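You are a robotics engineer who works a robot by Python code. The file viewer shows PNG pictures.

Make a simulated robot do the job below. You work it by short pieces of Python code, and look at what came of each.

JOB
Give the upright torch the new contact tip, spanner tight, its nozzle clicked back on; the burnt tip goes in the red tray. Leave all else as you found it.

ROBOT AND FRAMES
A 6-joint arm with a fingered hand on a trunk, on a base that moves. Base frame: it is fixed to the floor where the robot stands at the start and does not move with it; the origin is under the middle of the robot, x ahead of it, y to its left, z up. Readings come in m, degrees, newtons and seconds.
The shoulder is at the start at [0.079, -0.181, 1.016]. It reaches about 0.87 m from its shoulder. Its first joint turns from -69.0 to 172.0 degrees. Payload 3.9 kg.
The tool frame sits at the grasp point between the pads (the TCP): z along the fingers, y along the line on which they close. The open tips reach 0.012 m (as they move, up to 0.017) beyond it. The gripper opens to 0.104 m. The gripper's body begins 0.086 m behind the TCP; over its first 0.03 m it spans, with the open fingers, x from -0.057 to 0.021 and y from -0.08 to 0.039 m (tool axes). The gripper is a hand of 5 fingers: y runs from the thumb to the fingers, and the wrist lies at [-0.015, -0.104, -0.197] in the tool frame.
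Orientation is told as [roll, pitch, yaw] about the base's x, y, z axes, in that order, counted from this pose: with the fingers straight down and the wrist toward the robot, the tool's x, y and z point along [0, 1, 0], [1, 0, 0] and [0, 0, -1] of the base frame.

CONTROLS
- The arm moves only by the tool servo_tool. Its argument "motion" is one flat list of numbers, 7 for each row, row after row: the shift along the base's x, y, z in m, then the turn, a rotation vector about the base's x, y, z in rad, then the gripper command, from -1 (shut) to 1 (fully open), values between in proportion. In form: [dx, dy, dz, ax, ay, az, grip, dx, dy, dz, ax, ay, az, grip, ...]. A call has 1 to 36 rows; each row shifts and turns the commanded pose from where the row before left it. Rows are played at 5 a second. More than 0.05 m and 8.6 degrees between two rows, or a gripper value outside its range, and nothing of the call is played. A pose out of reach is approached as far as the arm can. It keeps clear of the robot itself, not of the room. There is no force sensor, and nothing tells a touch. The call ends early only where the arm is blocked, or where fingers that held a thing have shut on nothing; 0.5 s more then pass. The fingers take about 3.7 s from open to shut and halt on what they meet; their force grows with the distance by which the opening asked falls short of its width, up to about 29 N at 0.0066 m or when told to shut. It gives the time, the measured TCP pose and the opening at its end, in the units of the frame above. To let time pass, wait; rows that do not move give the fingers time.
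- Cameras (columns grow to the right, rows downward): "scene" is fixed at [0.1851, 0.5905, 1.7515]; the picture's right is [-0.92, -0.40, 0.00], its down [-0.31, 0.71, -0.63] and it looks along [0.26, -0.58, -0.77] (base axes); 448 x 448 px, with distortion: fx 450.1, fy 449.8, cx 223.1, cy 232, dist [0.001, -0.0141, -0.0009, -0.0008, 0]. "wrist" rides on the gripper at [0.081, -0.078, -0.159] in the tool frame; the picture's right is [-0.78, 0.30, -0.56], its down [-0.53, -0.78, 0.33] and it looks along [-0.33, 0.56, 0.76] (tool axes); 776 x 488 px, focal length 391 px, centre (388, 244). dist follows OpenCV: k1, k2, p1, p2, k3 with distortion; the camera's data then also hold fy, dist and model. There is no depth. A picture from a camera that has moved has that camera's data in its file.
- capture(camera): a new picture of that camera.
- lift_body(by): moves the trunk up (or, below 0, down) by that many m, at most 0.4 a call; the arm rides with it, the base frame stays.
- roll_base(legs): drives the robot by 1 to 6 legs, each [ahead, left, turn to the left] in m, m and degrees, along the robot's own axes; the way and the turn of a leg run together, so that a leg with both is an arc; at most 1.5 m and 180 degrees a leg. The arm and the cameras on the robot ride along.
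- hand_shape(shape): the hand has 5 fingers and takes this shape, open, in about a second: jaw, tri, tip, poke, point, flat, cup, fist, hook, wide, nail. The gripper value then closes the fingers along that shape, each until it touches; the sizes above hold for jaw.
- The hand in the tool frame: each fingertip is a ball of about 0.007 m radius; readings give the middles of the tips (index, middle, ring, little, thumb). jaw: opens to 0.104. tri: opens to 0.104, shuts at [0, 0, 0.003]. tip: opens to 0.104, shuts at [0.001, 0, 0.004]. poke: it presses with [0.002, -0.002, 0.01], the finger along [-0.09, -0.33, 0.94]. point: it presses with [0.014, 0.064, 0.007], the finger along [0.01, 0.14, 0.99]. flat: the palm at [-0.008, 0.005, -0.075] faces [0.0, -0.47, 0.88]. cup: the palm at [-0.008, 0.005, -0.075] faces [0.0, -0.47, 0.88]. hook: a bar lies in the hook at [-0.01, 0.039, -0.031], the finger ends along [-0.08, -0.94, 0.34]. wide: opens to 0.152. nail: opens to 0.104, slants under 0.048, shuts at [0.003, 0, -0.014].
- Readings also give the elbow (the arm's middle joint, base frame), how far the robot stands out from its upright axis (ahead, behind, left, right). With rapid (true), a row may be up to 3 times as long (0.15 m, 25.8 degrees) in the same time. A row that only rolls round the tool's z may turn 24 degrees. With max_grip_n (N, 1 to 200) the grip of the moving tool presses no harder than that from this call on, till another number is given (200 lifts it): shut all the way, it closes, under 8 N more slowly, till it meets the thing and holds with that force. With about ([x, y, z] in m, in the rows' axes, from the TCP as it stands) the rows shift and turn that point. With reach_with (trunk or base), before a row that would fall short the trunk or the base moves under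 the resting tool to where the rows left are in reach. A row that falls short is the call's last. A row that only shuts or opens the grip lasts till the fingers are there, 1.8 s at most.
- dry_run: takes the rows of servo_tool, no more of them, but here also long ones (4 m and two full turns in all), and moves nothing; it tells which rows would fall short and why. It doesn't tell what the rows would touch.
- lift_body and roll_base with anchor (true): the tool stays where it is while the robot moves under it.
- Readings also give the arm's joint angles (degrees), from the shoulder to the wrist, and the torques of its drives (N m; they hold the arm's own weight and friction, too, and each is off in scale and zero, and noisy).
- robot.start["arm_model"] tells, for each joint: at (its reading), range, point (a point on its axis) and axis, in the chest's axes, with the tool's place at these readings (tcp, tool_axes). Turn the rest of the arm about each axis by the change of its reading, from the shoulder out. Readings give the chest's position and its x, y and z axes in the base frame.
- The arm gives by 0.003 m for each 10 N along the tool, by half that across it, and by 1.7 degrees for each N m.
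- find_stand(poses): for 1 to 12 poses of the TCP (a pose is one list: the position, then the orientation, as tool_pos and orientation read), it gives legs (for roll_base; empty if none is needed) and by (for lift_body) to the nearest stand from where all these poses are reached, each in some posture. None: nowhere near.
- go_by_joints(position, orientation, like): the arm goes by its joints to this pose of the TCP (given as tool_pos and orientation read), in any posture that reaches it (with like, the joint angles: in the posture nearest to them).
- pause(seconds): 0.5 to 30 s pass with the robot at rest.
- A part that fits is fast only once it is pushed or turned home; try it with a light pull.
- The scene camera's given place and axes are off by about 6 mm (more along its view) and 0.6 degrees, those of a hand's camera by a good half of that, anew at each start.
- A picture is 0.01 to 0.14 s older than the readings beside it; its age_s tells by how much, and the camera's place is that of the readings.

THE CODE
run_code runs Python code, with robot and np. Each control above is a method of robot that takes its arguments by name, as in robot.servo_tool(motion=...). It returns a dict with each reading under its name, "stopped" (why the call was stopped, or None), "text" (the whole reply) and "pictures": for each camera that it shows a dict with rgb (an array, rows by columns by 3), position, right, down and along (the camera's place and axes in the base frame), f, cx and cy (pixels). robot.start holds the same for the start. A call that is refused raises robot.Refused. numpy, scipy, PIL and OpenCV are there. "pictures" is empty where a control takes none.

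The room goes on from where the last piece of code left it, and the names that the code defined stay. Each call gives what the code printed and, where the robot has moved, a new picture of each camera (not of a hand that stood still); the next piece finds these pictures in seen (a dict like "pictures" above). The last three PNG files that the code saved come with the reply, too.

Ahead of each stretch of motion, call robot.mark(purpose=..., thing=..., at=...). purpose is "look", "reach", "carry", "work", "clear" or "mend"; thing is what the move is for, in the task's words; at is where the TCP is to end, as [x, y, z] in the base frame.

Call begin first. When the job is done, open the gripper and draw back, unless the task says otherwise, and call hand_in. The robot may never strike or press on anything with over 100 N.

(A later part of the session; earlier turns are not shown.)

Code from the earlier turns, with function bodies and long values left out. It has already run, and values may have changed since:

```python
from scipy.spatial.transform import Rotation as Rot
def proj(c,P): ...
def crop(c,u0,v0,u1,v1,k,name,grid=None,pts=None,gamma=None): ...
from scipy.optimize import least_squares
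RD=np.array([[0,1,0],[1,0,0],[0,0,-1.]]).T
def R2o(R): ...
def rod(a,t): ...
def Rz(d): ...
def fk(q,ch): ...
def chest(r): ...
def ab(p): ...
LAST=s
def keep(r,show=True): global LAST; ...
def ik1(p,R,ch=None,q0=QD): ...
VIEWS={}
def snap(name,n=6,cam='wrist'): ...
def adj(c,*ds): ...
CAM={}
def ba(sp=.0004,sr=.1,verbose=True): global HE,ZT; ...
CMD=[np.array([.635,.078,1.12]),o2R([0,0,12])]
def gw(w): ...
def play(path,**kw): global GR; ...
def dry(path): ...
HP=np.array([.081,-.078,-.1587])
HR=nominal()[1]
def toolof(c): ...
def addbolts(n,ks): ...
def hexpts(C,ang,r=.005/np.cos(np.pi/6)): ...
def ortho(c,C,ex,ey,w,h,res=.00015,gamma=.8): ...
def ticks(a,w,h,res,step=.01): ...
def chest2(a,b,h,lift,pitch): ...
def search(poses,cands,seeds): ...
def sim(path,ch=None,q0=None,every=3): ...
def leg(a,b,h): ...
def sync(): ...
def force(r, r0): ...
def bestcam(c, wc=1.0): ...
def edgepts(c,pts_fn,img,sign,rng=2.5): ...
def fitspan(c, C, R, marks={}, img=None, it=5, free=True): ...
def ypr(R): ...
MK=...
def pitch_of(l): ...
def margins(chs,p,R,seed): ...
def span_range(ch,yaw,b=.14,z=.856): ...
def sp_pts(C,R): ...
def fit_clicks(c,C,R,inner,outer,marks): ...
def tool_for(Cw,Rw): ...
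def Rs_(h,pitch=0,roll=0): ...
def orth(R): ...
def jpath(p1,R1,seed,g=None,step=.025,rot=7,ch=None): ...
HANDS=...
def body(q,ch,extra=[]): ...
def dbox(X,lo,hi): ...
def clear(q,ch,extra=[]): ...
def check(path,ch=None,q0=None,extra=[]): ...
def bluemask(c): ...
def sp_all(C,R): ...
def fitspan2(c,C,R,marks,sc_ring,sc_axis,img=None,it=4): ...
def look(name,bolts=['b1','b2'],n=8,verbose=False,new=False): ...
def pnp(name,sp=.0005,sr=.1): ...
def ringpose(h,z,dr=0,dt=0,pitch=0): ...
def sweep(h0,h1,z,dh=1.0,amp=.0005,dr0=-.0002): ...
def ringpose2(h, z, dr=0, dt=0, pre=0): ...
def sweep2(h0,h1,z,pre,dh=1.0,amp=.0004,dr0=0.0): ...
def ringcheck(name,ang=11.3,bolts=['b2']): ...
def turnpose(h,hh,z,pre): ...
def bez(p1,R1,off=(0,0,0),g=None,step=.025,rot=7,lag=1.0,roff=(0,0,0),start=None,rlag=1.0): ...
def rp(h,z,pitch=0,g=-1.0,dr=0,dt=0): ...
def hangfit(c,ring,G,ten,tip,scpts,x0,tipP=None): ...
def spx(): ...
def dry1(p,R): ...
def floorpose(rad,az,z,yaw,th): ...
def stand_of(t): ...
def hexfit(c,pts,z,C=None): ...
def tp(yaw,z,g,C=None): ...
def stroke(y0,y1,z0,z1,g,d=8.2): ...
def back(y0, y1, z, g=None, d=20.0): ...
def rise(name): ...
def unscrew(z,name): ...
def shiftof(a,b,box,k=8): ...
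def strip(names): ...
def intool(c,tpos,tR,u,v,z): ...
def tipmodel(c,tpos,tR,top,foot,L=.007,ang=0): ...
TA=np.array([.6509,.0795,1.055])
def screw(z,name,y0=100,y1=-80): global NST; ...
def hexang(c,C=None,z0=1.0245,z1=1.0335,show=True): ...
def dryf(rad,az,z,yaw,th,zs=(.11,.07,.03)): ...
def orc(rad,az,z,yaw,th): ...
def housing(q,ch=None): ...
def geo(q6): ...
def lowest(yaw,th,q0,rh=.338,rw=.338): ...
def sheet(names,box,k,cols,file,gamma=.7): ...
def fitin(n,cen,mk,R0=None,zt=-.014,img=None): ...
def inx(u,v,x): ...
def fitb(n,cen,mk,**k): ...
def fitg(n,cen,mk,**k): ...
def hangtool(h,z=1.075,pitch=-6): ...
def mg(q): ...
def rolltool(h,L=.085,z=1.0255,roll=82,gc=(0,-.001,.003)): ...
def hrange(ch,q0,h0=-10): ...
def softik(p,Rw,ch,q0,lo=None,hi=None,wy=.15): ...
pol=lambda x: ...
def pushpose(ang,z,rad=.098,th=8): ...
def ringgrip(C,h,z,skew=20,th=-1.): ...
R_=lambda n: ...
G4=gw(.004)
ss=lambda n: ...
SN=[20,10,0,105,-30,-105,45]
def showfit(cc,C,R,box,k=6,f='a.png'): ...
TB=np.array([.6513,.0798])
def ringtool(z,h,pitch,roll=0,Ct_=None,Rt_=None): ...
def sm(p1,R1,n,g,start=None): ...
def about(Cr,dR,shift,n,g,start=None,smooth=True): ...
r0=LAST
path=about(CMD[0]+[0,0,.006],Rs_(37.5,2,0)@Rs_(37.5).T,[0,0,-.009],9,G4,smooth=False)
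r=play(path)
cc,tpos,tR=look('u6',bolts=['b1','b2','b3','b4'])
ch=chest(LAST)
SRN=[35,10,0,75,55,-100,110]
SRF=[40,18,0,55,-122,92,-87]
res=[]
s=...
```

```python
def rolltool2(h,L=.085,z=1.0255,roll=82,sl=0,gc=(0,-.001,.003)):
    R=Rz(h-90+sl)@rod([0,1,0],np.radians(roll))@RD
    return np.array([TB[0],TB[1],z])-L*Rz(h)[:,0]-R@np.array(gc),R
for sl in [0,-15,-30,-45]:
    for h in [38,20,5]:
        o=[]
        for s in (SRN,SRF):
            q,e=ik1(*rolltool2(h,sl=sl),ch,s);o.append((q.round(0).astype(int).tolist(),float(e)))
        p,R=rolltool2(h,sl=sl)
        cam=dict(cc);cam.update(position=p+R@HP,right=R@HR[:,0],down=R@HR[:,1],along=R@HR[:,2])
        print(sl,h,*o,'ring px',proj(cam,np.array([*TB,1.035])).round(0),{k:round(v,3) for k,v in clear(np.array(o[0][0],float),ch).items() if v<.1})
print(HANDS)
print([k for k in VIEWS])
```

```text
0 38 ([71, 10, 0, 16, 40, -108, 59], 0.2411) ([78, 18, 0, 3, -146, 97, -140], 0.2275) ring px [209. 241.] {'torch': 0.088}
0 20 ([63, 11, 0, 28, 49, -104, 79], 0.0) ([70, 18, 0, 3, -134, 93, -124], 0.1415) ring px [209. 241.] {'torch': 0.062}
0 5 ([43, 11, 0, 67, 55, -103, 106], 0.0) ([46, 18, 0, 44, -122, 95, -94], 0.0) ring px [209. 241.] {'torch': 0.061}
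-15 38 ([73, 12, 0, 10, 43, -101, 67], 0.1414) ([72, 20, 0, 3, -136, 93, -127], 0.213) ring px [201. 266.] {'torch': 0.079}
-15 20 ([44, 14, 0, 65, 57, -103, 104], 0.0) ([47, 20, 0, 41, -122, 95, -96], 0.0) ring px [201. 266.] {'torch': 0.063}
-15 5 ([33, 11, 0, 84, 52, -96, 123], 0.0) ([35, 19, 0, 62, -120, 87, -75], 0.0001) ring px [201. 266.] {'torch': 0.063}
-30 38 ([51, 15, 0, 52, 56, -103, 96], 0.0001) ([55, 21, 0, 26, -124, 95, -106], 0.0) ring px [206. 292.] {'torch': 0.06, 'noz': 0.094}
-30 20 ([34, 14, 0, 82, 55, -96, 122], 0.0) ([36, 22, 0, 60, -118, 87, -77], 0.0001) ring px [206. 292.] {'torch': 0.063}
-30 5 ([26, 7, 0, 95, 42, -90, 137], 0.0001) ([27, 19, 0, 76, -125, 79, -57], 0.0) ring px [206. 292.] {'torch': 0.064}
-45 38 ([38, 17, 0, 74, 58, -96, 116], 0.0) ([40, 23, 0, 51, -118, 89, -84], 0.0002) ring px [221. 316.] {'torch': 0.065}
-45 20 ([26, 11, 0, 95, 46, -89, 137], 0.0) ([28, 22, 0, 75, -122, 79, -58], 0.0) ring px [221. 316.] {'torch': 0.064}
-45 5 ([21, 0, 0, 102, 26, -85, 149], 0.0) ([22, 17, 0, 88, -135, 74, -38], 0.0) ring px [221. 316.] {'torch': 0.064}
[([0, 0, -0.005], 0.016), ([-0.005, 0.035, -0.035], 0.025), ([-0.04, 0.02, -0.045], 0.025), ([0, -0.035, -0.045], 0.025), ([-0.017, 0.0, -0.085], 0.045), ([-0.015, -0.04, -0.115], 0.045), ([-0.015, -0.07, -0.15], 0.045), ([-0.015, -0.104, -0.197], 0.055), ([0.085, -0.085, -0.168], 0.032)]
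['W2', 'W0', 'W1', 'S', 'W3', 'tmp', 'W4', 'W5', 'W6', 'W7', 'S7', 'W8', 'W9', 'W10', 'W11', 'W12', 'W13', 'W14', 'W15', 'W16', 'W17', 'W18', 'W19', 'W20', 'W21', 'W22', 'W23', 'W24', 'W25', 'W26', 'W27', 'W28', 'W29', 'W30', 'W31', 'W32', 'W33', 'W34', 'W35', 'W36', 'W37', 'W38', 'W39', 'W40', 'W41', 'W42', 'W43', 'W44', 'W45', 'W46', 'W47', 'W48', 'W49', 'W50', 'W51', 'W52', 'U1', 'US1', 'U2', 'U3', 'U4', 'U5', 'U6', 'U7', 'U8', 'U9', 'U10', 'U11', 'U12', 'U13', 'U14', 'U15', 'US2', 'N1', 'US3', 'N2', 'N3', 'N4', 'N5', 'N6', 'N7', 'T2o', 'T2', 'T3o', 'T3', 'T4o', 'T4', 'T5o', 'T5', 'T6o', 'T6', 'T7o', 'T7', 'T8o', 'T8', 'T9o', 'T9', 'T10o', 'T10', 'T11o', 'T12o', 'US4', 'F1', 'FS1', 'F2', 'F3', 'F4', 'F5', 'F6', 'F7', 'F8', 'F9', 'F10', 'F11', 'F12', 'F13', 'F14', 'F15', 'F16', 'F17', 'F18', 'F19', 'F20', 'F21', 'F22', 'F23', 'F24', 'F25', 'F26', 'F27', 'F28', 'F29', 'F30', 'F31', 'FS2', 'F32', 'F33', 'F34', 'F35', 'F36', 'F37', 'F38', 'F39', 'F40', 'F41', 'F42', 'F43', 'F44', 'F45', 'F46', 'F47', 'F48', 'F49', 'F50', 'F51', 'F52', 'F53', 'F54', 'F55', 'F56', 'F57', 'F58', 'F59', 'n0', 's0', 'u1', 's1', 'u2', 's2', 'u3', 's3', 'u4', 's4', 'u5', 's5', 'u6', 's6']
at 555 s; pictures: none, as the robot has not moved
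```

```python
for k in ['W%d'%i for i in range(22,53)]:
    rd=VIEWS[k].get('read')
    if rd: print(k,rd['time'],rd['shape'],rd['width'],rd['tool_pos'],rd['orientation'],(np.array(rd['fingertips'])[[0,1,4]]*1e3).round(1).tolist())
sheet(['W%d'%i for i in range(29,53)],(190,190,490,420),1,6,'a.png')
```

```text
W22 70.6 nail 0.0078 [0.918, 0.3094, 0.8437] [0.0, -0.2, -74.3] [[4.1, 10.0, -14.9], [-8.6, -4.1, -51.3], [2.7, -12.4, -16.0]]
W23 71.9 nail 0.0033 [0.9173, 0.3083, 0.8549] [-0.2, -0.1, -74.1] [[3.4, 7.4, -15.2], [-7.8, -3.7, -51.6], [2.7, -12.4, -14.4]]
W24 74.3 nail 0.0 [0.8778, 0.308, 0.8567] [-0.2, -0.1, -60.8] [[4.1, 5.2, -13.4], [-7.5, -2.9, -57.6], [2.8, -8.2, -15.4]]
W25 77.7 nail 0.0 [0.8782, 0.3082, 1.0764] [0.2, 0.0, -60.8] [[4.1, 5.2, -13.4], [-7.5, -2.9, -57.6], [2.8, -8.2, -15.4]]
W26 82.9 nail 0.0 [0.5871, 0.1072, 1.0961] [7.9, 73.4, -97.5] [[4.1, 5.2, -13.4], [-7.5, -2.9, -57.6], [2.8, -8.2, -15.4]]
W27 84.9 nail 0.0 [0.5862, 0.1132, 1.0518] [14.5, 73.7, -93.8] [[4.1, 5.2, -13.4], [-7.5, -2.9, -57.6], [2.8, -8.2, -15.4]]
W28 86.4 nail 0.0 [0.5867, 0.1135, 1.0353] [14.4, 73.7, -93.9] [[3.6, 4.8, -14.7], [-7.5, -2.9, -57.6], [2.8, -8.2, -15.4]]
W29 88.1 nail 0.0 [0.5874, 0.1146, 1.0254] [14.8, 73.7, -93.5] [[5.4, 2.9, -15.3], [-7.5, -2.9, -57.6], [2.8, -8.2, -15.4]]
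W30 89.8 nail 0.0 [0.5891, 0.1179, 1.0305] [14.5, 73.6, -98.0] [[4.8, 4.4, -14.9], [-7.5, -2.9, -57.6], [2.8, -8.2, -15.4]]
W31 92.9 nail 0.0 [0.5817, 0.102, 1.0308] [14.0, 73.4, -84.8] [[4.8, 4.4, -14.9], [-7.5, -2.9, -57.6], [2.8, -8.2, -15.4]]
W32 97.6 nail 0.0 [0.577, 0.0773, 1.0321] [0.0, 74.5, -76.7] [[4.8, 4.2, -15.4], [-7.5, -2.9, -57.6], [2.8, -8.2, -15.4]]
W33 98.9 nail 0.0 [0.5768, 0.0761, 1.0236] [3.2, 74.4, -74.6] [[4.8, 4.2, -15.4], [-7.5, -2.9, -57.6], [2.8, -8.2, -15.4]]
W34 100.6 nail 0.0 [0.578, 0.0691, 1.0259] [3.4, 74.4, -67.8] [[4.9, 3.7, -14.3], [-7.5, -2.9, -57.6], [3.3, -9.9, -14.4]]
W35 101.7 nail 0.0 [0.5797, 0.0638, 1.0256] [3.5, 74.4, -66.5] [[3.7, 2.9, -14.2], [-7.5, -2.9, -57.6], [2.5, -9.1, -13.1]]
W36 103.4 nail 0.0 [0.5895, 0.0474, 1.025] [3.6, 74.4, -62.9] [[3.7, 2.9, -14.2], [-7.5, -2.9, -57.6], [2.5, -9.1, -13.1]]
W37 104.4 nail 0.0 [0.5933, 0.0406, 1.0237] [2.8, 74.2, -61.6] [[3.7, 2.9, -14.2], [-7.5, -2.9, -57.6], [2.3, -9.2, -14.0]]
W38 110.1 tri 0.0951 [0.5873, 0.0279, 1.0562] [0.1, 0.2, -50.1] [[8.3, 57.9, 2.6], [-9.1, 54.7, 4.0], [-0.3, -59.8, 2.4]]
W39 117.6 tri 0.0185 [0.5914, 0.0256, 1.0284] [5.2, 0.0, -47.5] [[8.2, 16.4, 3.9], [-8.7, 16.6, 3.9], [0.0, -18.5, 3.2]]
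W40 119.7 tri 0.006 [0.5916, 0.026, 1.0284] [5.2, 0.0, -47.5] [[9.4, 9.1, 4.4], [-8.5, 10.1, 3.2], [-0.2, -12.1, 3.1]]
W41 121.8 tri 0.006 [0.6154, 0.0076, 1.0347] [0.2, 0.2, -25.9] [[9.4, 9.1, 4.4], [-8.5, 10.1, 3.2], [1.2, -12.2, 3.2]]
W42 123.4 tri 0.0 [0.6123, 0.0083, 1.0692] [0.1, 0.3, -27.7] [[9.1, 2.3, 3.9], [-8.5, 4.0, 3.7], [-0.3, -6.8, 3.6]]
W43 125.7 tri 0.0202 [0.6276, 0.0374, 1.0258] [4.2, 0.0, -28.5] [[9.0, 16.5, 4.8], [-8.1, 16.9, 3.2], [0.5, -18.4, 2.8]]
W44 129.9 tri 0.001 [0.6273, 0.039, 1.0305] [1.4, 0.5, -29.0] [[9.0, 9.5, 5.0], [-9.6, 4.4, 3.1], [-0.1, -3.6, 1.0]]
W45 131.9 tri 0.0203 [0.6277, 0.0377, 1.0252] [4.0, 0.0, -28.9] [[9.1, 16.9, 3.8], [-9.6, 17.3, 4.7], [0.6, -18.4, 3.0]]
W46 133.6 tri 0.0044 [0.6278, 0.0378, 1.0252] [4.0, 0.0, -28.9] [[9.6, 10.4, 4.9], [-9.0, 10.8, 4.1], [-0.2, -11.2, 3.3]]
W47 135.0 tri 0.0051 [0.6283, 0.0376, 1.0305] [2.3, 0.0, -29.0] [[9.6, 10.4, 4.9], [-9.0, 10.8, 4.1], [-0.2, -11.2, 3.3]]
W48 136.8 tri 0.0052 [0.6278, 0.0386, 1.0426] [2.3, -0.1, -29.1] [[9.6, 10.4, 4.9], [-9.0, 10.8, 4.1], [-0.2, -11.2, 3.3]]
W49 138.4 tri 0.0 [0.6278, 0.0381, 1.0703] [1.8, -0.1, -28.9] [[9.7, 3.8, 3.4], [-8.1, 5.4, 3.6], [-0.5, -4.9, 3.0]]
W50 140.9 tri 0.0269 [0.6478, 0.0803, 1.0341] [0.2, 0.2, -31.0] [[9.2, 20.8, 4.4], [-8.3, 21.2, 4.4], [-0.3, -21.6, 2.8]]
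W51 142.5 tri 0.0 [0.6477, 0.0811, 1.035] [0.1, -0.2, -32.9] [[9.8, 7.4, 4.9], [-9.6, 8.7, 3.3], [0.0, -6.4, 3.0]]
W52 146.3 tri 0.0 [0.6507, 0.0758, 1.0357] [-0.2, 0.0, 100.3] [[10.7, 4.9, 5.2], [-8.8, 6.5, 4.2], [0.6, -8.3, 2.4]]
at 555 s; pictures: a.png
```

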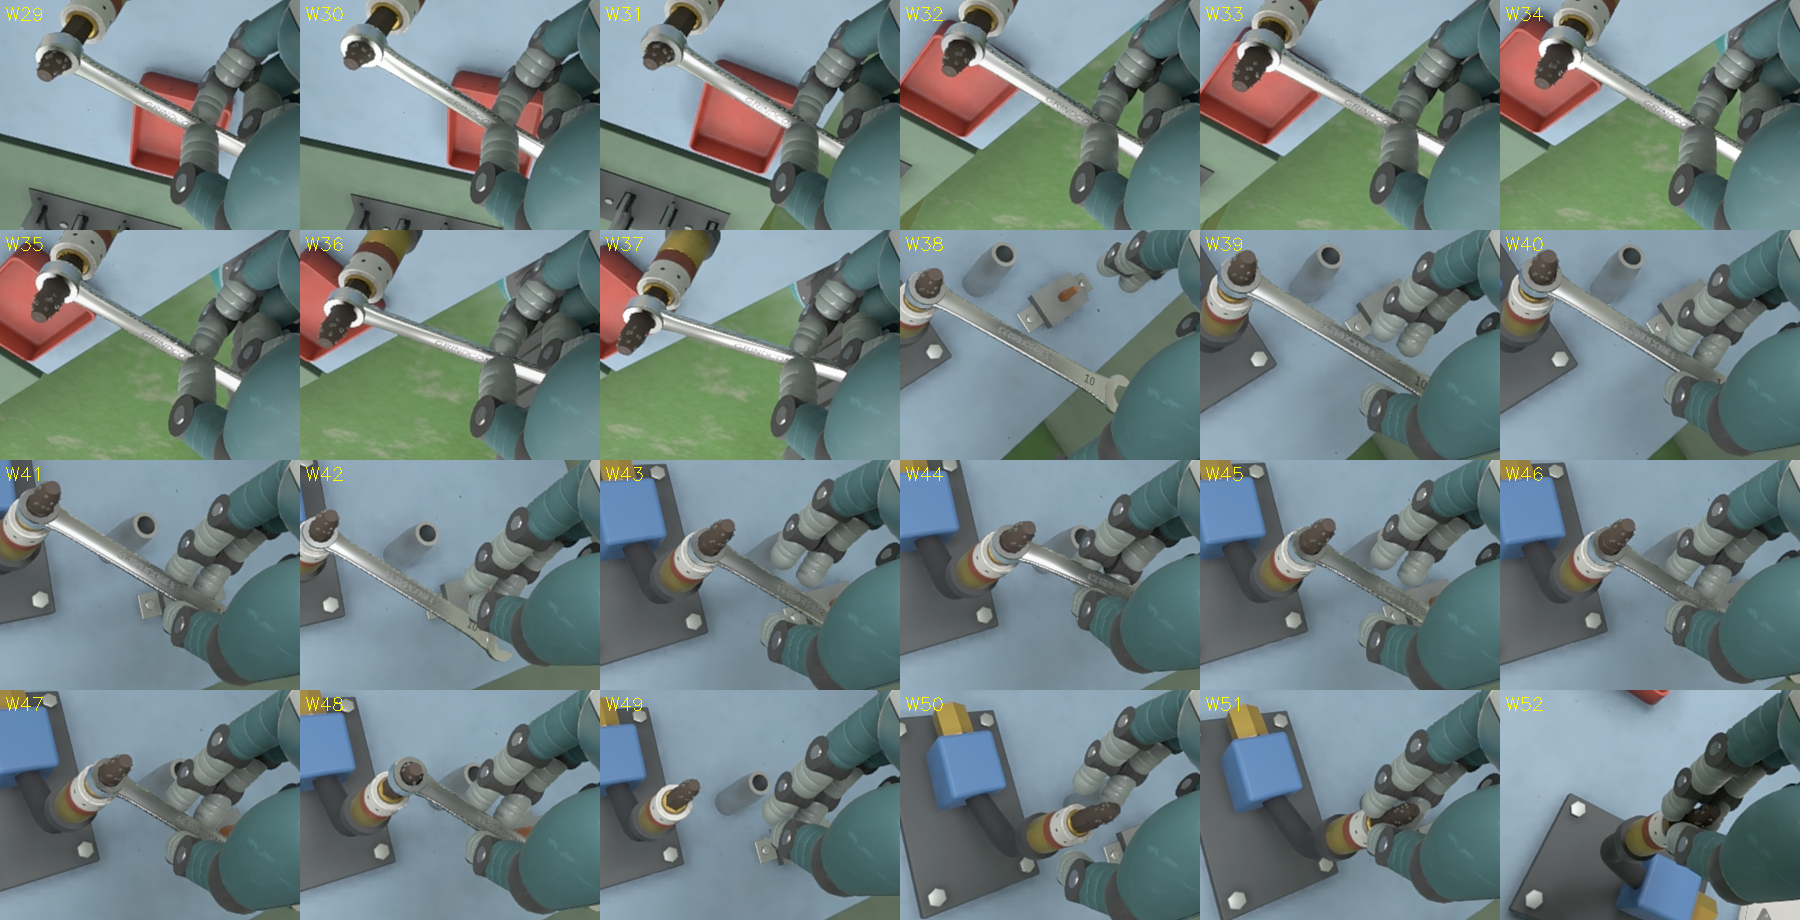

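```python
crop(VIEWS['W26'],215,205,445,385,5,'a.png',grid=10)
crop(VIEWS['W34'],215,205,445,385,5,'b.png',grid=10)
crop(VIEWS['W37'],185,205,445,385,5,'c.png',grid=10)
```

```text
at 555 s; pictures: a.png, b.png, c.png
```

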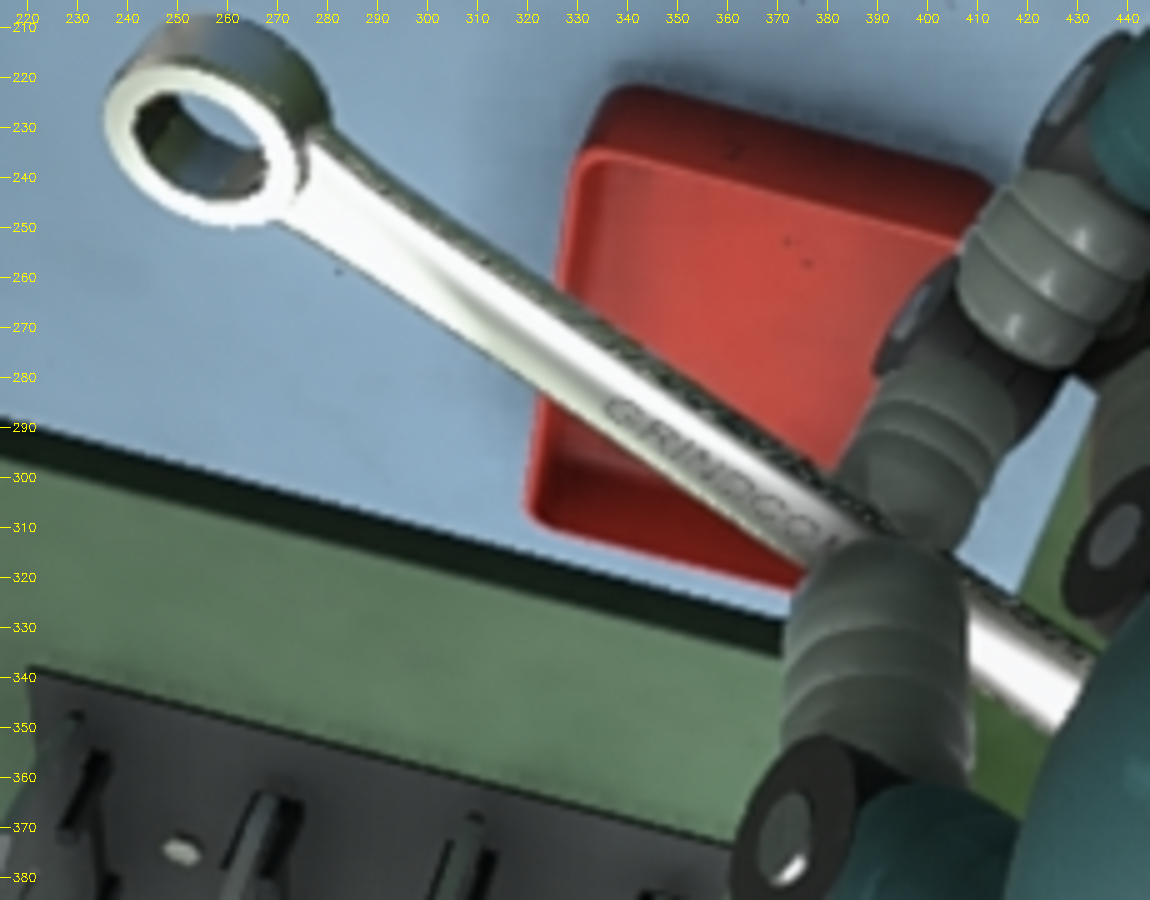

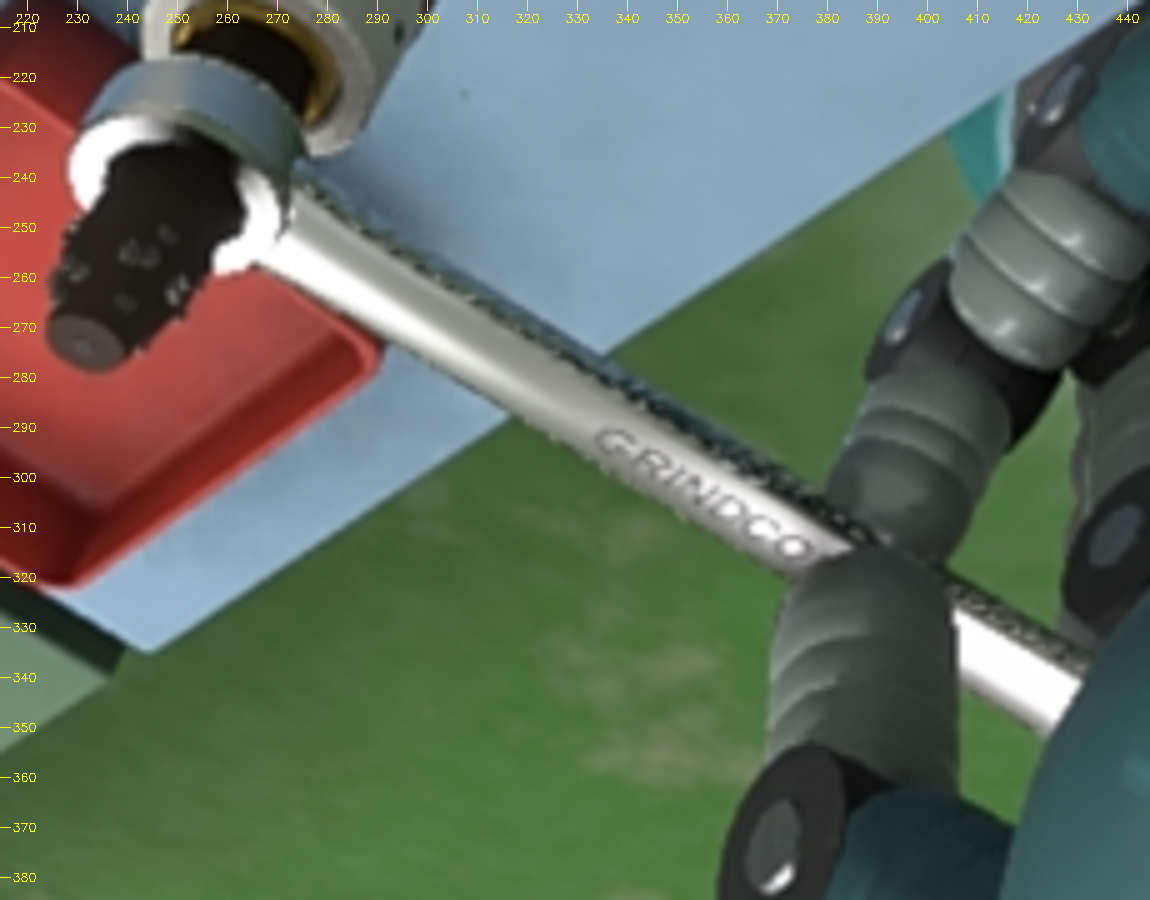

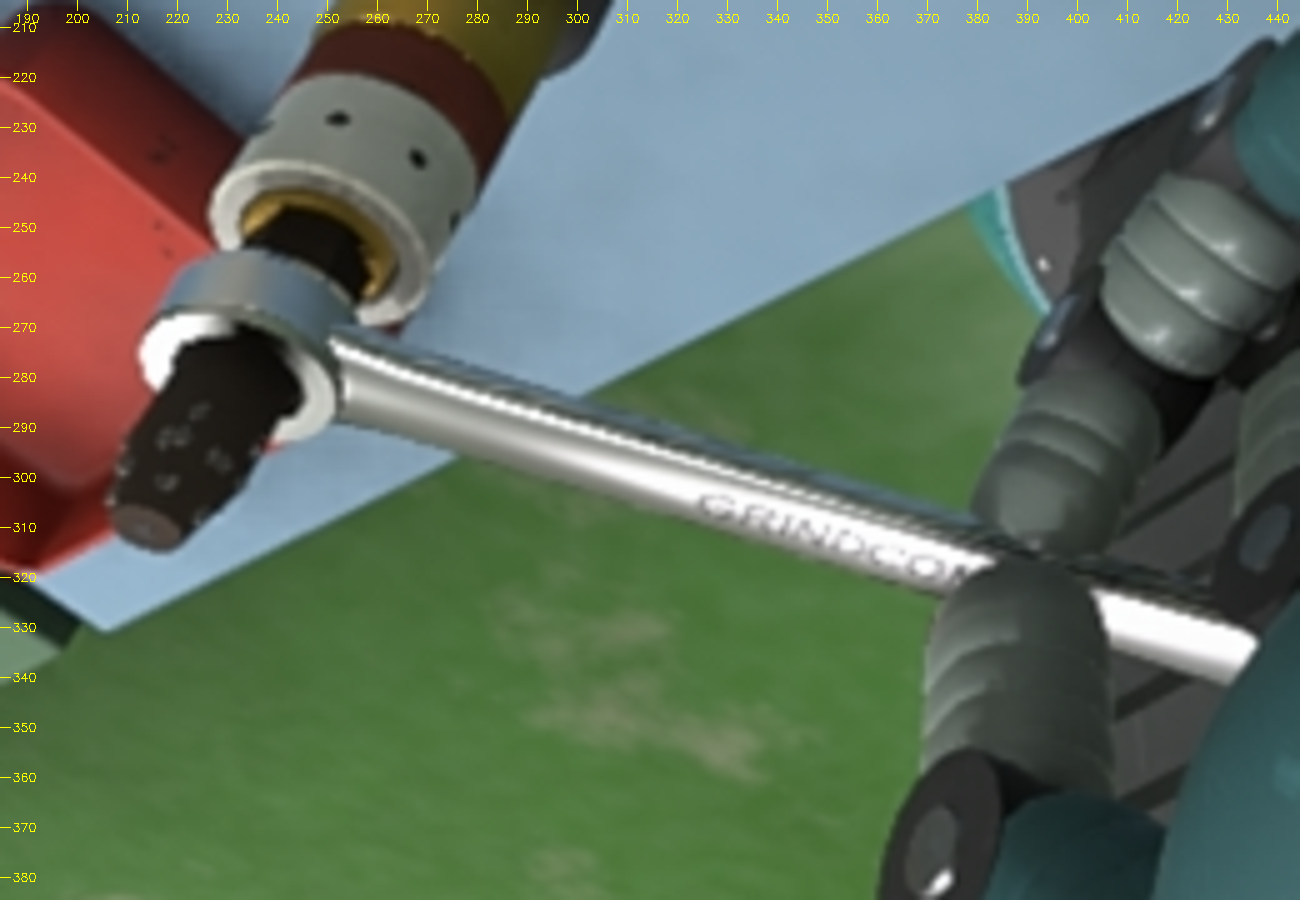

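```python
Rface=np.diag([1,-1,-1.])@Rs_(0,0,-75)
print(Rface)
fitg('W26',(255,233),{'G':(338,286.5)},zt=-.015,R0=Rface)
fitg('W34',(249.5,242.5),{'G':(337,292.5)},zt=-.012,R0=Rface)
for n,ring,G in [('W34',(249.5,242.5),(337,292.5)),('W37',(232,279.5),(327.5,305.5))]:
    c=CAM.get(n) or adj(VIEWS[n],HE);p,R=toolof(c)
    def f(x):
        C=np.array([*TA[:2],x[0]]);return np.r_[proj(c,C)-ring,proj(c,C+Rs_(x[1],x[2])@MK['G'])-G,x[2]*.3]
    o=least_squares(f,[1.036,15,0]);C=np.array([*TA[:2],o.x[0]]);Rr=Rs_(o.x[1],o.x[2])
    Ct_=R.T@(C-p);Rt_=R.T@Rr;s_=(Ct_[0]-.003)/Rt_[0,0]
    print(n,o.x,o.fun.round(1),(Ct_*1e3).round(1),((Ct_+Rt_@[-s_,0,-.0042])*1e3).round(1),s_)
```

```text
[[ 1.      0.      0.    ]
 [ 0.     -0.2588 -0.9659]
 [ 0.      0.9659 -0.2588]]
W26 ring [ 71.8   0.3 -11.7] ypr in hand [ -4.   -1.4 -73.8] world [0.6518 0.077  1.1017] [-17.6   1.2  -0.3] shank centre at pinch [ 2.7 -0.5 -8.8] res 0.11
W34 ring [ 71.7  -6.3 -15.2] ypr in hand [  0.2  -3.2 -69.6] world [0.6505 0.0811 1.0378] [16.  -1.9  4.8] shank centre at pinch [ 3.1 -2.2 -9.9] res 0.35
W34 [ 1.0372 12.9146 -2.6244] [ 2.3  1.3  0.1  0.2 -0.8] [ 71.2  -6.1 -16.3] [ 3.1 -1.8 -7.9] 0.06853901649161488
W37 [ 1.0369 37.9008 -4.6803] [ 1.6  0.8  0.7  0.4 -1.4] [ 68.2 -13.9   5.5] [ 3.3 -1.6 -5.6] 0.06682620935958977
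at 555 s; pictures: none, as the robot has not moved
```

```python
cc=CAM['u6']
def hang2(c,ring,G,tip,scpts,x0,ten=None):
    cs_=CAM['S'];T=np.array([*TB,1.0535]);so=np.array([114.7,203.5])-proj(cs_,T)
    def f(x):
        R=Rs_(x[1],x[2]);C=np.array([*TB,x[0]-.0036])+R[:,2]*.0036
        a=proj(cs_,C+R@[0,0,-.004])+so;b=proj(cs_,C+R@[-.12,0,-.004])+so;n=np.array([a[1]-b[1],b[0]-a[0]]);n/=np.linalg.norm(n)
        return np.r_[proj(c,C)-ring+x[3:5],proj(c,C+R@MK['G'])-G+x[3:5],proj(c,T)-tip+x[3:5],(np.array(scpts).reshape(-1,2)-a)@n,(proj(c,C+R@MK['ten'])-ten+x[3:5]) if ten is not None else [],(x[2]-x0[2])*.03]
    o=least_squares(f,[*x0,0,0],x_scale=[.001,1,1,1,1]);print(o.x,o.fun.round(2));R=Rs_(o.x[1],o.x[2]);return np.array([*TB,o.x[0]-.0036])+R[:,2]*.0036,R
Cw,Rw=hang2(cc,(271,241),(349.5,294),(283.5,229.5),[(125,207.2),(140,206),(158,204)],[1.042,38,-8])
GN=np.array([.003,-.0015,-.0095])
def face(Cw,Rw,L=.072,sl=-30,roll=80,back=0):
    R=Rw@Rz(sl-90)@rod([0,1,0],np.radians(roll))@RD
    return Cw+Rw@[-L,0,-.0042]-R@GN-back*(Rw@Rz(sl)[:,1]),R
for sl in [-20,-25,-30,-35]:
  for ro in [75,82]:
    print(sl,ro,*ik1(*face(Cw,Rw,sl=sl,roll=ro),ch,SRN),*ik1(*face(Cw,Rw,sl=sl,roll=ro,back=.05),ch,SRN),*ik1(*face(Cw,Rs_(38,3),sl=sl,roll=ro),ch,SRN))
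```

```text
[ 1.0411 37.2666 -4.2363 -1.0578 -1.415 ] [ 0.06 -0.17 -0.11  0.03  0.05  0.14 -0.5   0.1   0.26  0.11]
-20 75 [  58.2   10.8    0.    41.5   46.2 -103.2   83.5] 0.0 [ 76.9  14.    0.    3.4  40.7 -92.4  65.7] 0.0392 [  71.3    9.1    0.    18.4   38.6 -100.8   79.6] 0.0002
-20 82 [ 65.1  12.1   0.   24.6  51.1 -99.2  75.9] 0.0001 [  59.1   16.2    0.    36.5   53.8 -106.7   77.4] 0.1154 [  69.3   10.9    0.    19.9   45.5 -103.1   79. ] 0.1587
-25 75 [  52.9   11.5    0.    51.5   48.4 -103.1   91.3] 0.0 [  58.3   15.7    0.    39.8   49.  -101.8   83.7] 0.0 [  59.5    9.9    0.    42.2   43.  -106.8   92. ] 0.0
-25 82 [  54.7   13.2    0.    44.7   55.6 -101.3   87.9] 0.0 [ 67.4  16.7   0.   18.8  52.3 -97.   73.8] 0.0173 [  61.6   11.7    0.    35.1   49.7 -104.4   89. ] 0.0001
-30 75 [  48.7   11.9    0.    59.1   49.7 -102.    98.2] 0.0 [  51.    16.8    0.    53.2   52.4 -102.2   93.2] 0.0001 [  54.4   10.4    0.    52.2   44.7 -107.    99.8] 0.0001
-30 82 [ 49.2  13.9   0.   54.8  57.6 -99.8  95.7] 0.0 [  52.6   18.4    0.    46.6   59.4 -100.4   89.6] 0.0 [  54.4   12.5    0.    49.    52.6 -104.9   98.4] 0.0001
-35 75 [  45.1   12.2    0.    65.4   50.1 -100.4  104.6] 0.0 [  45.5   17.7    0.    62.7   54.4 -101.   101.1] 0.0 [  50.4   10.6    0.    59.8   45.5 -106.3  106.5] 0.0
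-35 82 [ 44.8  14.3   0.   62.5  58.5 -97.6 102.5] 0.0 [ 45.8  19.6   0.   58.6  62.4 -98.6  98.4] 0.0 [  49.5   13.     0.    58.2   53.8 -103.6  105.7] 0.0
at 555 s; pictures: none, as the robot has not moved
```

```python
def segd(X,a,b):
    d=b-a;t=np.clip((X-a)@d/(d@d),0,1);return np.linalg.norm(X-a-t[:,None]*d,axis=1)
def jcheck(q0,q1,ch,Cw,Rw):
    o=[]
    for t in np.linspace(0,1,21):
        q=q0+(q1-q0)*t;X,r_=body(q,ch);d=clear(q,ch);d['span']=float((segd(X,ab(Cw),ab(Cw+Rw@[-.135,0,0]))-r_).min());o.append(d)
        if int(t*20+.5)%4==0: print('   ',np.round(ab(fk(q,ch)[0]),3))
    print({k:round(min(c[k] for c in o),3) for k in o[0]})
pe,Re=face(Cw,Rs_(37.5,-7),sl=-30,roll=76,back=.05);pe=pe+[0,0,.05]
qe,e=ik1(pe,Re,ch,SRN);print(qe,e)
for d in ([0,0,.06],[-.01,-.04,.07]):
    ps=CMD[0]+d;qs,e=ik1(ps,CMD[1],ch,LAST['joint angles']);print(qs,e);jcheck(qs,qe,ch,Cw,Rw)
```

```text
[  50.9   18.7    0.    60.3   57.5 -105.1   97.4] 0.0001
[  53.    -5.7    0.    72.3  139.2  108.5 -129.1] 0.0001
    [ 0.594 -0.088  1.083]
    [ 0.727 -0.193  1.196]
    [ 0.769 -0.167  1.316]
    [ 0.747 -0.082  1.309]
    [ 0.688 -0.058  1.196]
    [ 0.584 -0.129  1.072]
{'torch': 0.045, 'block': 0.144, 'noz': 0.12, 'tray': 0.281, 'table': 0.168, 'wall': 0.165, 'board': 0.242, 'span': 0.036}
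[  50.    -1.2    0.    80.5  142.   111.8 -133.7] 0.0
    [ 0.576 -0.125  1.092]
    [ 0.706 -0.231  1.209]
    [ 0.751 -0.197  1.333]
    [ 0.739 -0.1    1.322]
    [ 0.686 -0.066  1.203]
    [ 0.584 -0.129  1.072]
{'torch': 0.05, 'block': 0.145, 'noz': 0.12, 'tray': 0.301, 'table': 0.168, 'wall': 0.165, 'board': 0.247, 'span': 0.039}
at 555 s; pictures: none, as the robot has not moved
```

```python
ps=CMD[0]+[-.005,-.01,.06];qs,e=ik1(ps,CMD[1],ch,LAST['joint angles'])
def dev(q0,q1):
    X=np.array([fk(q0+(q1-q0)*t,ch)[0] for t in np.linspace(0,1,21)]);return segd(X,X[0],X[-1]).max().round(3),(min(X[0,2],X[-1,2])-X[:,2].min()).round(3)
for q1_,q2_,q4_ in [(20,8,105),(15,8,115),(25,6,100)]:
    qm=qs+(qe-qs)*.58;qm[[0,1,3]]=q1_,q2_,q4_
    pm,Rm,_=fk(qm,ch);print(qm.round(0),ab(pm),R2o(Rm),dev(qs,qm),dev(qm,qe))
    jcheck(qs,qm,ch,Cw,Rw);jcheck(qm,qe,ch,Cw,Rw)
```

```text
[ 20.   8.   0. 105.  92. -15.   2.] [ 0.5852 -0.0383  1.2561] [108.9717 -29.566  -30.3908] (np.float64(0.17), np.float64(0.0)) (np.float64(0.066), np.float64(0.0))
    [ 0.587 -0.097  1.083]
    [ 0.653 -0.171  1.118]
    [ 0.683 -0.202  1.189]
    [ 0.675 -0.177  1.256]
    [ 0.639 -0.112  1.282]
    [ 0.585 -0.038  1.256]
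{'torch': 0.06, 'block': 0.173, 'noz': 0.162, 'tray': 0.286, 'table': 0.221, 'wall': 0.267, 'board': 0.277, 'span': 0.037}
    [ 0.585 -0.038  1.256]
    [ 0.606 -0.018  1.221]
    [ 0.619 -0.018  1.178]
    [ 0.622 -0.04   1.134]
    [ 0.612 -0.078  1.097]
    [ 0.584 -0.129  1.072]
{'torch': 0.02, 'block': 0.135, 'noz': 0.116, 'tray': 0.27, 'table': 0.168, 'wall': 0.165, 'board': 0.262, 'span': 0.015}
[ 15.   8.   0. 115.  92. -15.   2.] [ 0.536  -0.0261  1.2829] [112.5009 -33.4575 -30.9013] (np.float64(0.177), np.float64(0.0)) (np.float64(0.076), np.float64(0.0))
    [ 0.587 -0.097  1.083]
    [ 0.65  -0.172  1.12 ]
    [ 0.671 -0.202  1.198]
    [ 0.651 -0.174  1.271]
    [ 0.602 -0.105  1.303]
    [ 0.536 -0.026  1.283]
{'torch': 0.06, 'block': 0.173, 'noz': 0.163, 'tray': 0.286, 'table': 0.221, 'wall': 0.268, 'board': 0.283, 'span': 0.037}
    [ 0.536 -0.026  1.283]
    [ 0.571 -0.006  1.239]
    [ 0.597 -0.009  1.188]
    [ 0.611 -0.034  1.138]
    [ 0.608 -0.076  1.098]
    [ 0.584 -0.129  1.072]
{'torch': 0.022, 'block': 0.136, 'noz': 0.116, 'tray': 0.269, 'table': 0.168, 'wall': 0.165, 'board': 0.267, 'span': 0.014}
[ 25.   6.   0. 100.  92. -15.   2.] [ 0.6108 -0.0333  1.2719] [110.7466 -28.1843 -31.0509] (np.float64(0.164), np.float64(0.0)) (np.float64(0.065), np.float64(0.0))
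    [ 0.587 -0.097  1.083]
    [ 0.658 -0.167  1.122]
    [ 0.692 -0.194  1.197]
    [ 0.689 -0.169  1.265]
    [ 0.659 -0.105  1.294]
    [ 0.611 -0.033  1.272]
{'torch': 0.06, 'block': 0.173, 'noz': 0.164, 'tray': 0.286, 'table': 0.221, 'wall': 0.275, 'board': 0.275, 'span': 0.037}
    [ 0.611 -0.033  1.272]
    [ 0.625 -0.012  1.237]
    [ 0.633 -0.013  1.191]
    [ 0.63  -0.035  1.144]
    [ 0.615 -0.075  1.102]
    [ 0.584 -0.129  1.072]
{'torch': 0.022, 'block': 0.135, 'noz': 0.116, 'tray': 0.272, 'table': 0.168, 'wall': 0.165, 'board': 0.26, 'span': 0.019}
at 555 s; pictures: none, as the robot has not moved
```

```python
G3=gw(.028)
ps=CMD[0]+[-.005,-.008,.06]
robot.mark(purpose='clear',thing='spanner (left hanging on the tip, to take it by its flat faces)',at=[float(x) for x in ps])
path=[(CMD[0]-[0,0,.001],CMD[1].copy(),G4),(CMD[0]-[0,0,.001],CMD[1].copy(),G3)]
path+=sm(ps,CMD[1],6,G3,start=path[-1][:2]);check(path)
play(path)
cc,tpos,tR=look('u7',bolts=['b1','b2','b4'])
crop(cc,190,130,420,300,5,'a.png',grid=10)
s=snap('s7',n=10,cam='scene');crop(s,100,170,200,240,10,'b.png',grid=10)
```

```text
rows 8 ik 0.0001 margin [115.  18.  66.  23.   6.  42.] {'torch': 0.038, 'block': 0.124, 'noz': 0.124, 'tray': 0.234, 'table': 0.159, 'wall': 0.366, 'board': 0.277}
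stopped: None | t 557.2 pos [0.5937, 0.0286, 1.0824] ori [-2.8, 0.5, -54.7] w 0.0284 q [51.1, -5.3, 0.0, 75.9, 138.7, 109.5, -130.9]
   off cmd mm [-0.5 -0.5 -0.1] deg [-0.24  0.06  0.19]
u7 10 res 0.26 tool-cmd [ 0.2  0.4 -1. ]
at 557 s; pictures: scene, wrist, a.png, b.png
```

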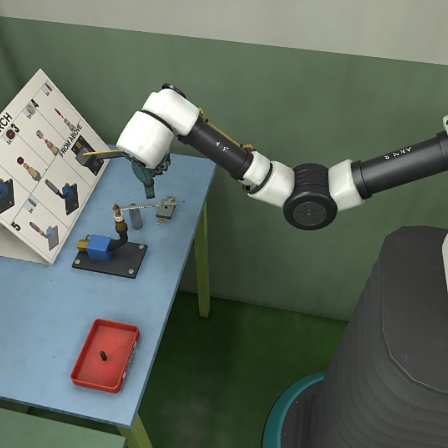

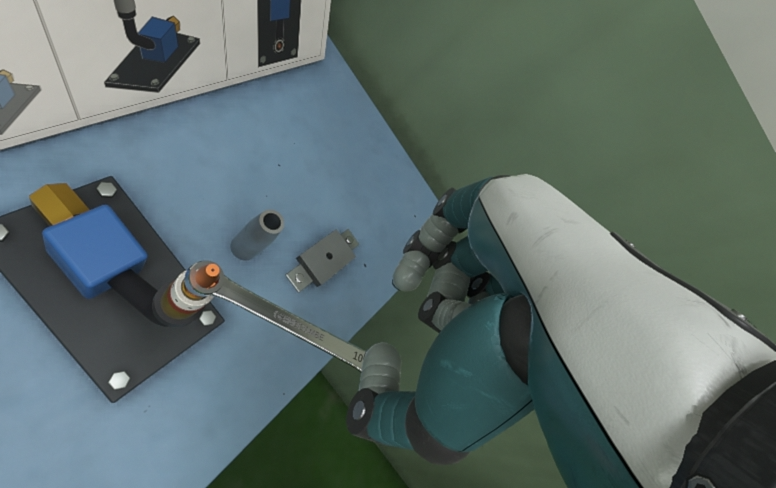

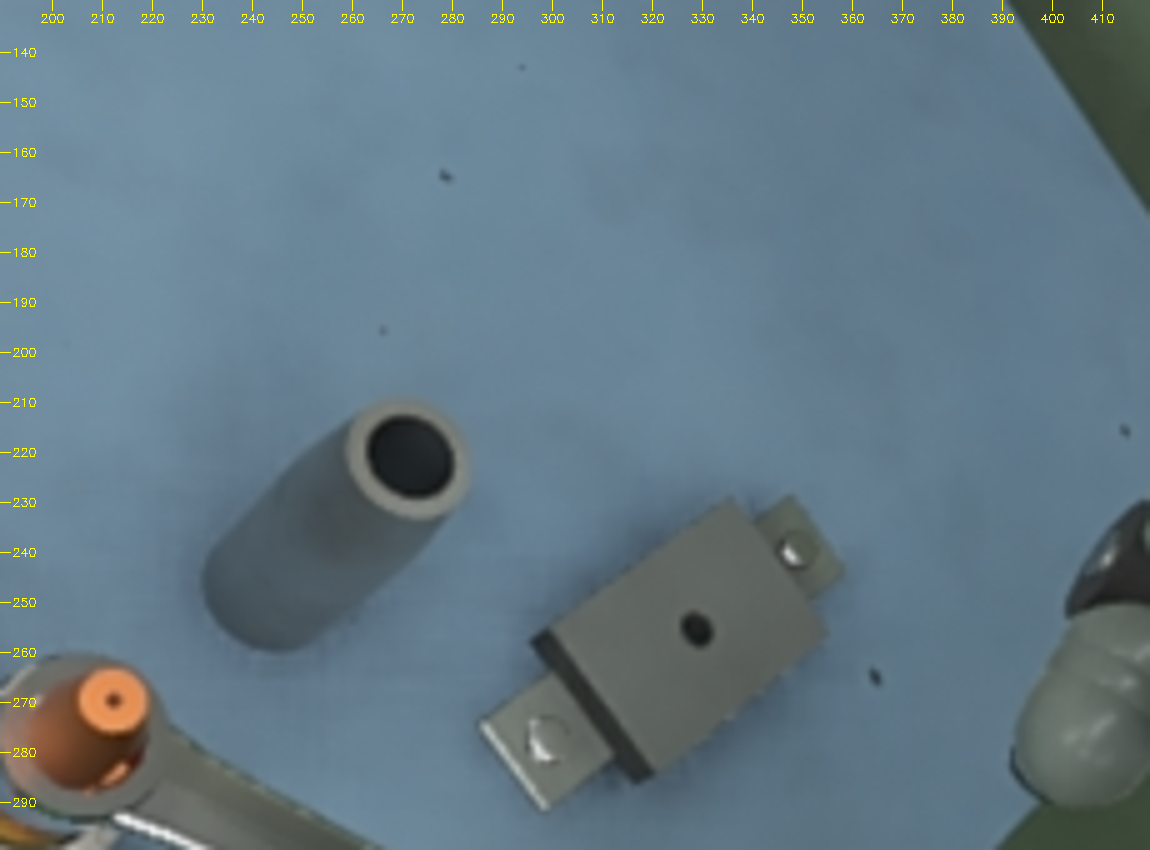

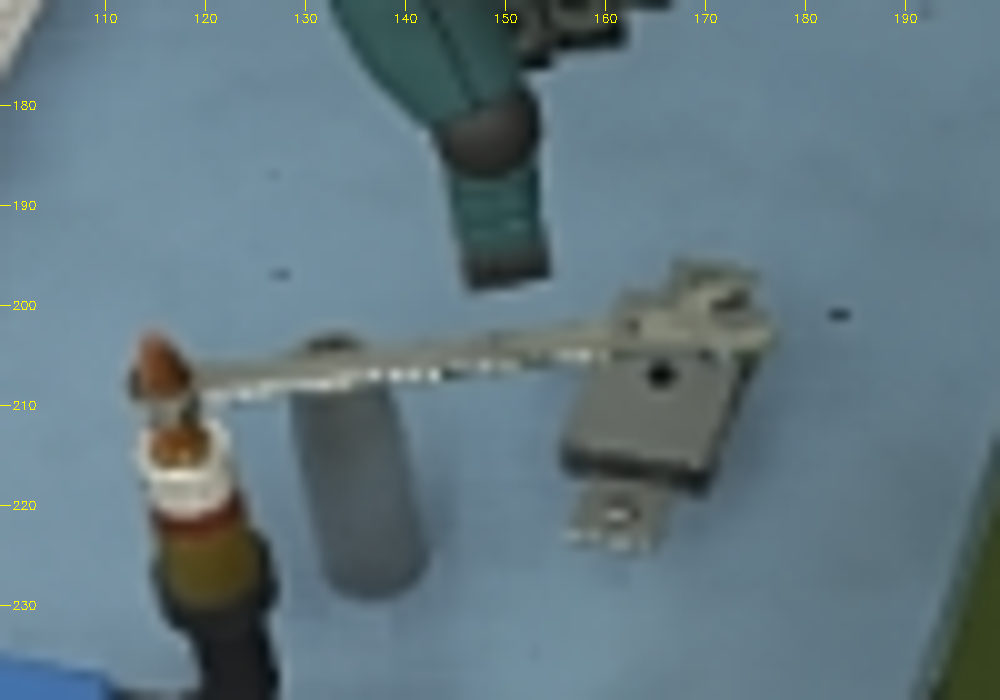

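```python
crop(cc,175,245,385,385,5,'a.png',grid=10)
ch=chest(LAST);qs=np.array(LAST['joint angles'],float)
pe,Re=face(Cw,Rs_(37.5,-6),sl=-30,roll=76,back=.06);pe=pe+[0,0,.085]
qe,e=ik1(pe,Re,ch,SRN);print(qe,e)
qm=qs+(qe-qs)*.55;qm[[0,1,3]]=27,12,92
pm,Rm,_=fk(qm,ch);print(qm.round(0),ab(pm),R2o(Rm),dev(qs,qm),dev(qm,qe))
jcheck(qs,qm,ch,Cw,Rw);jcheck(qm,qe,ch,Cw,Rw)
```

```text
[  53.4   20.2    0.    62.2   59.  -109.4  100.9] 0.0002
[ 27.  12.   0.  92.  95. -11.  -3.] [ 0.6486 -0.0922  1.2315] [103.6156 -28.346  -35.8547] (np.float64(0.139), np.float64(0.0)) (np.float64(0.056), np.float64(0.0))
    [ 0.586 -0.094  1.082]
    [ 0.655 -0.175  1.113]
    [ 0.693 -0.216  1.176]
    [ 0.701 -0.205  1.235]
    [ 0.684 -0.154  1.258]
    [ 0.649 -0.092  1.232]
{'torch': 0.059, 'block': 0.172, 'noz': 0.16, 'tray': 0.284, 'table': 0.22, 'wall': 0.252, 'board': 0.27, 'span': 0.036}
    [ 0.649 -0.092  1.232]
    [ 0.652 -0.062  1.217]
    [ 0.649 -0.053  1.19 ]
    [ 0.638 -0.064  1.157]
    [ 0.617 -0.094  1.128]
    [ 0.583 -0.138  1.107]
{'torch': 0.048, 'block': 0.164, 'noz': 0.144, 'tray': 0.303, 'table': 0.203, 'wall': 0.156, 'board': 0.265, 'span': 0.05}
at 557 s; pictures: a.png
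```

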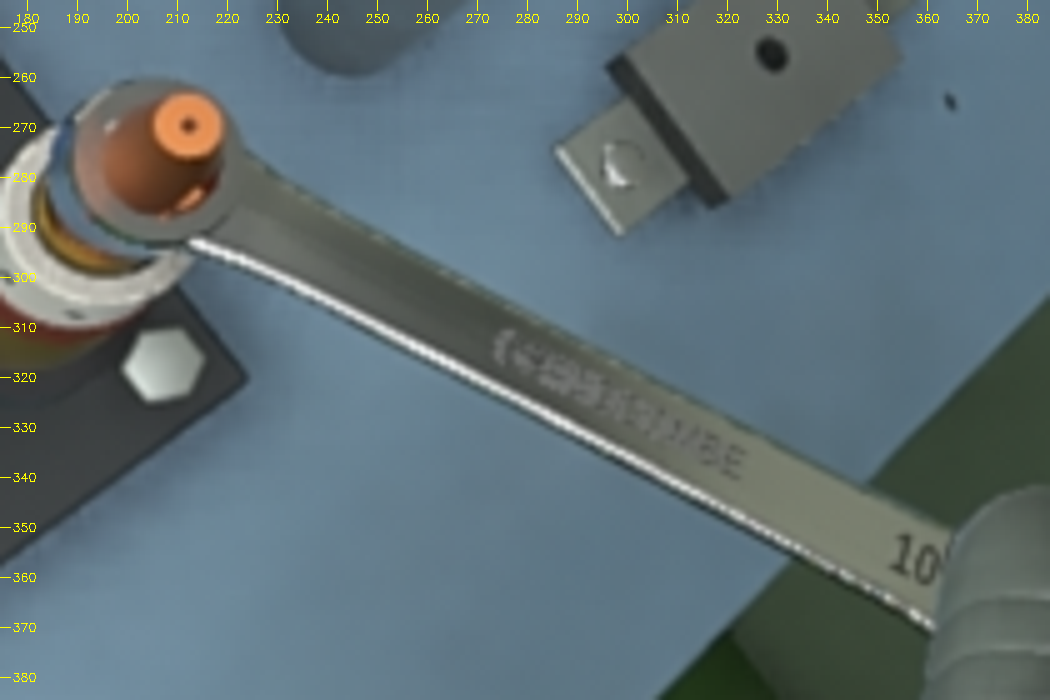

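```python
Cw,Rw=hang2(cc,(205.8,276.5),(276.5,314.5),(211.7,269.2),[(125,207.1),(140,205.7),(158,203.7)],[1.042,38,-6],ten=(357.3,356.2))
pg,Rg=face(Cw,Rw,sl=-28,roll=76)
robot.mark(purpose='reach',thing='spanner handle',at=[float(x) for x in pg])
fl=lambda v:[float(x) for x in v]
r=keep(robot.go_by_joints(position=fl(pm),orientation=fl(R2o(Rm)),like=fl(qm)));sync()
if not r['stopped'] and r['joint angles'][5]<0:
    r=keep(robot.go_by_joints(position=fl(pe),orientation=fl(R2o(Re)),like=fl(qe)));sync()
    print(CMD[0]-pe,r['trunk travel left (down, up)'])
```

```text
[ 1.0414 39.286  -5.9772 -0.4209 -0.8753] [ 0.19 -0.1  -0.36 -0.49  0.11  0.4  -0.45  0.    0.24  0.06  0.2   0.  ]
Traceback (most recent call last):
  File "code250", line 5, in <module>
    r=keep(robot.go_by_joints(position=fl(pm),orientation=fl(R2o(Rm)),like=fl(qm)));sync()
           ~~~~~~~~~~~~~~~~~~^^^^^^^^^^^^^^^^^^^^^^^^^^^^^^^^^^^^^^^^^^^^^^^^^^^^^
Refused: it found no way there; nothing moved
at 557 s; pictures: scene, wrist
```

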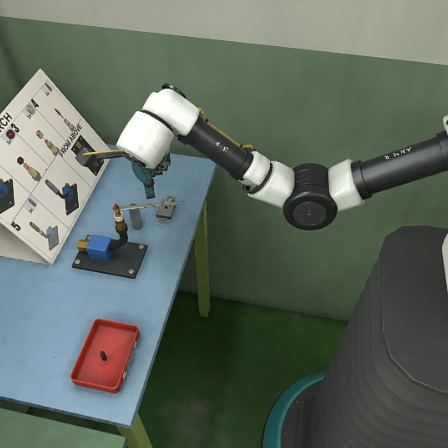

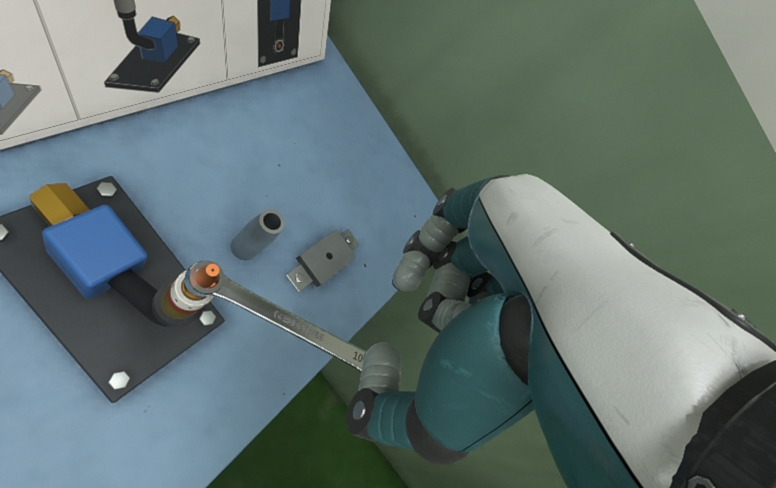

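```python
def jpath(q0,q1,ch,g,endpose=None,step=.03,rot=7.8):
    p0,R0,_=fk(q0,ch);dp=CMD[0]-p0;dr=Rot.from_matrix(CMD[1]@R0.T).as_rotvec()
    if endpose is None: dp1,dr1=dp,dr
    else:
        p1,R1,_=fk(q1,ch);dp1=endpose[0]-p1;dr1=Rot.from_matrix(endpose[1]@R1.T).as_rotvec()
    for n in range(3,60):
        out=[]
        for t in np.arange(n+1)/n:
            p,R,_=fk(q0+(q1-q0)*t,ch);out.append((p+dp*(1-t)+dp1*t,Rot.from_rotvec(dr*(1-t)+dr1*t).as_matrix()@R,g))
        if max(np.linalg.norm(a[0]-b[0]) for a,b in zip(out,out[1:]))<step and max(np.degrees(Rot.from_matrix(a[1]@b[1].T).magnitude()) for a,b in zip(out,out[1:]))<rot: return out[1:]
qa=np.array([28,10,0,97,115,38,-75.])
print(ab(fk(qa,ch)[0]),dev(qa,qe),dev(qa,qm));jcheck(qs,qa,ch,Cw,Rw);jcheck(qa,qe,ch,Cw,Rw)
path=jpath(qs,qa,ch,G3);print(len(path));dry(path)
```

```text
[ 0.6533 -0.2327  1.2215] (np.float64(0.154), np.float64(0.0)) (np.float64(0.027), np.float64(0.0))
    [ 0.586 -0.094  1.082]
    [ 0.622 -0.155  1.089]
    [ 0.646 -0.205  1.114]
    [ 0.658 -0.237  1.149]
    [ 0.66  -0.246  1.188]
    [ 0.653 -0.233  1.221]
{'torch': 0.059, 'block': 0.172, 'noz': 0.157, 'tray': 0.284, 'table': 0.22, 'wall': 0.225, 'board': 0.283, 'span': 0.038}
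    [ 0.653 -0.233  1.221]
    [ 0.683 -0.161  1.282]
    [ 0.684 -0.093  1.275]
    [ 0.667 -0.065  1.225]
    [ 0.636 -0.082  1.161]
    [ 0.583 -0.138  1.107]
{'torch': 0.066, 'block': 0.173, 'noz': 0.148, 'tray': 0.322, 'table': 0.203, 'wall': 0.156, 'board': 0.268, 'span': 0.062}
14
every row is in reach
fingertips at the last pose, as now bent (base frame): [[0.676, -0.106, 1.239], [0.64, -0.096, 1.217], [0.631, -0.106, 1.205], [0.623, -0.114, 1.197], [0.671, -0.076, 1.209]]
at 557 s; pictures: scene, wrist
```

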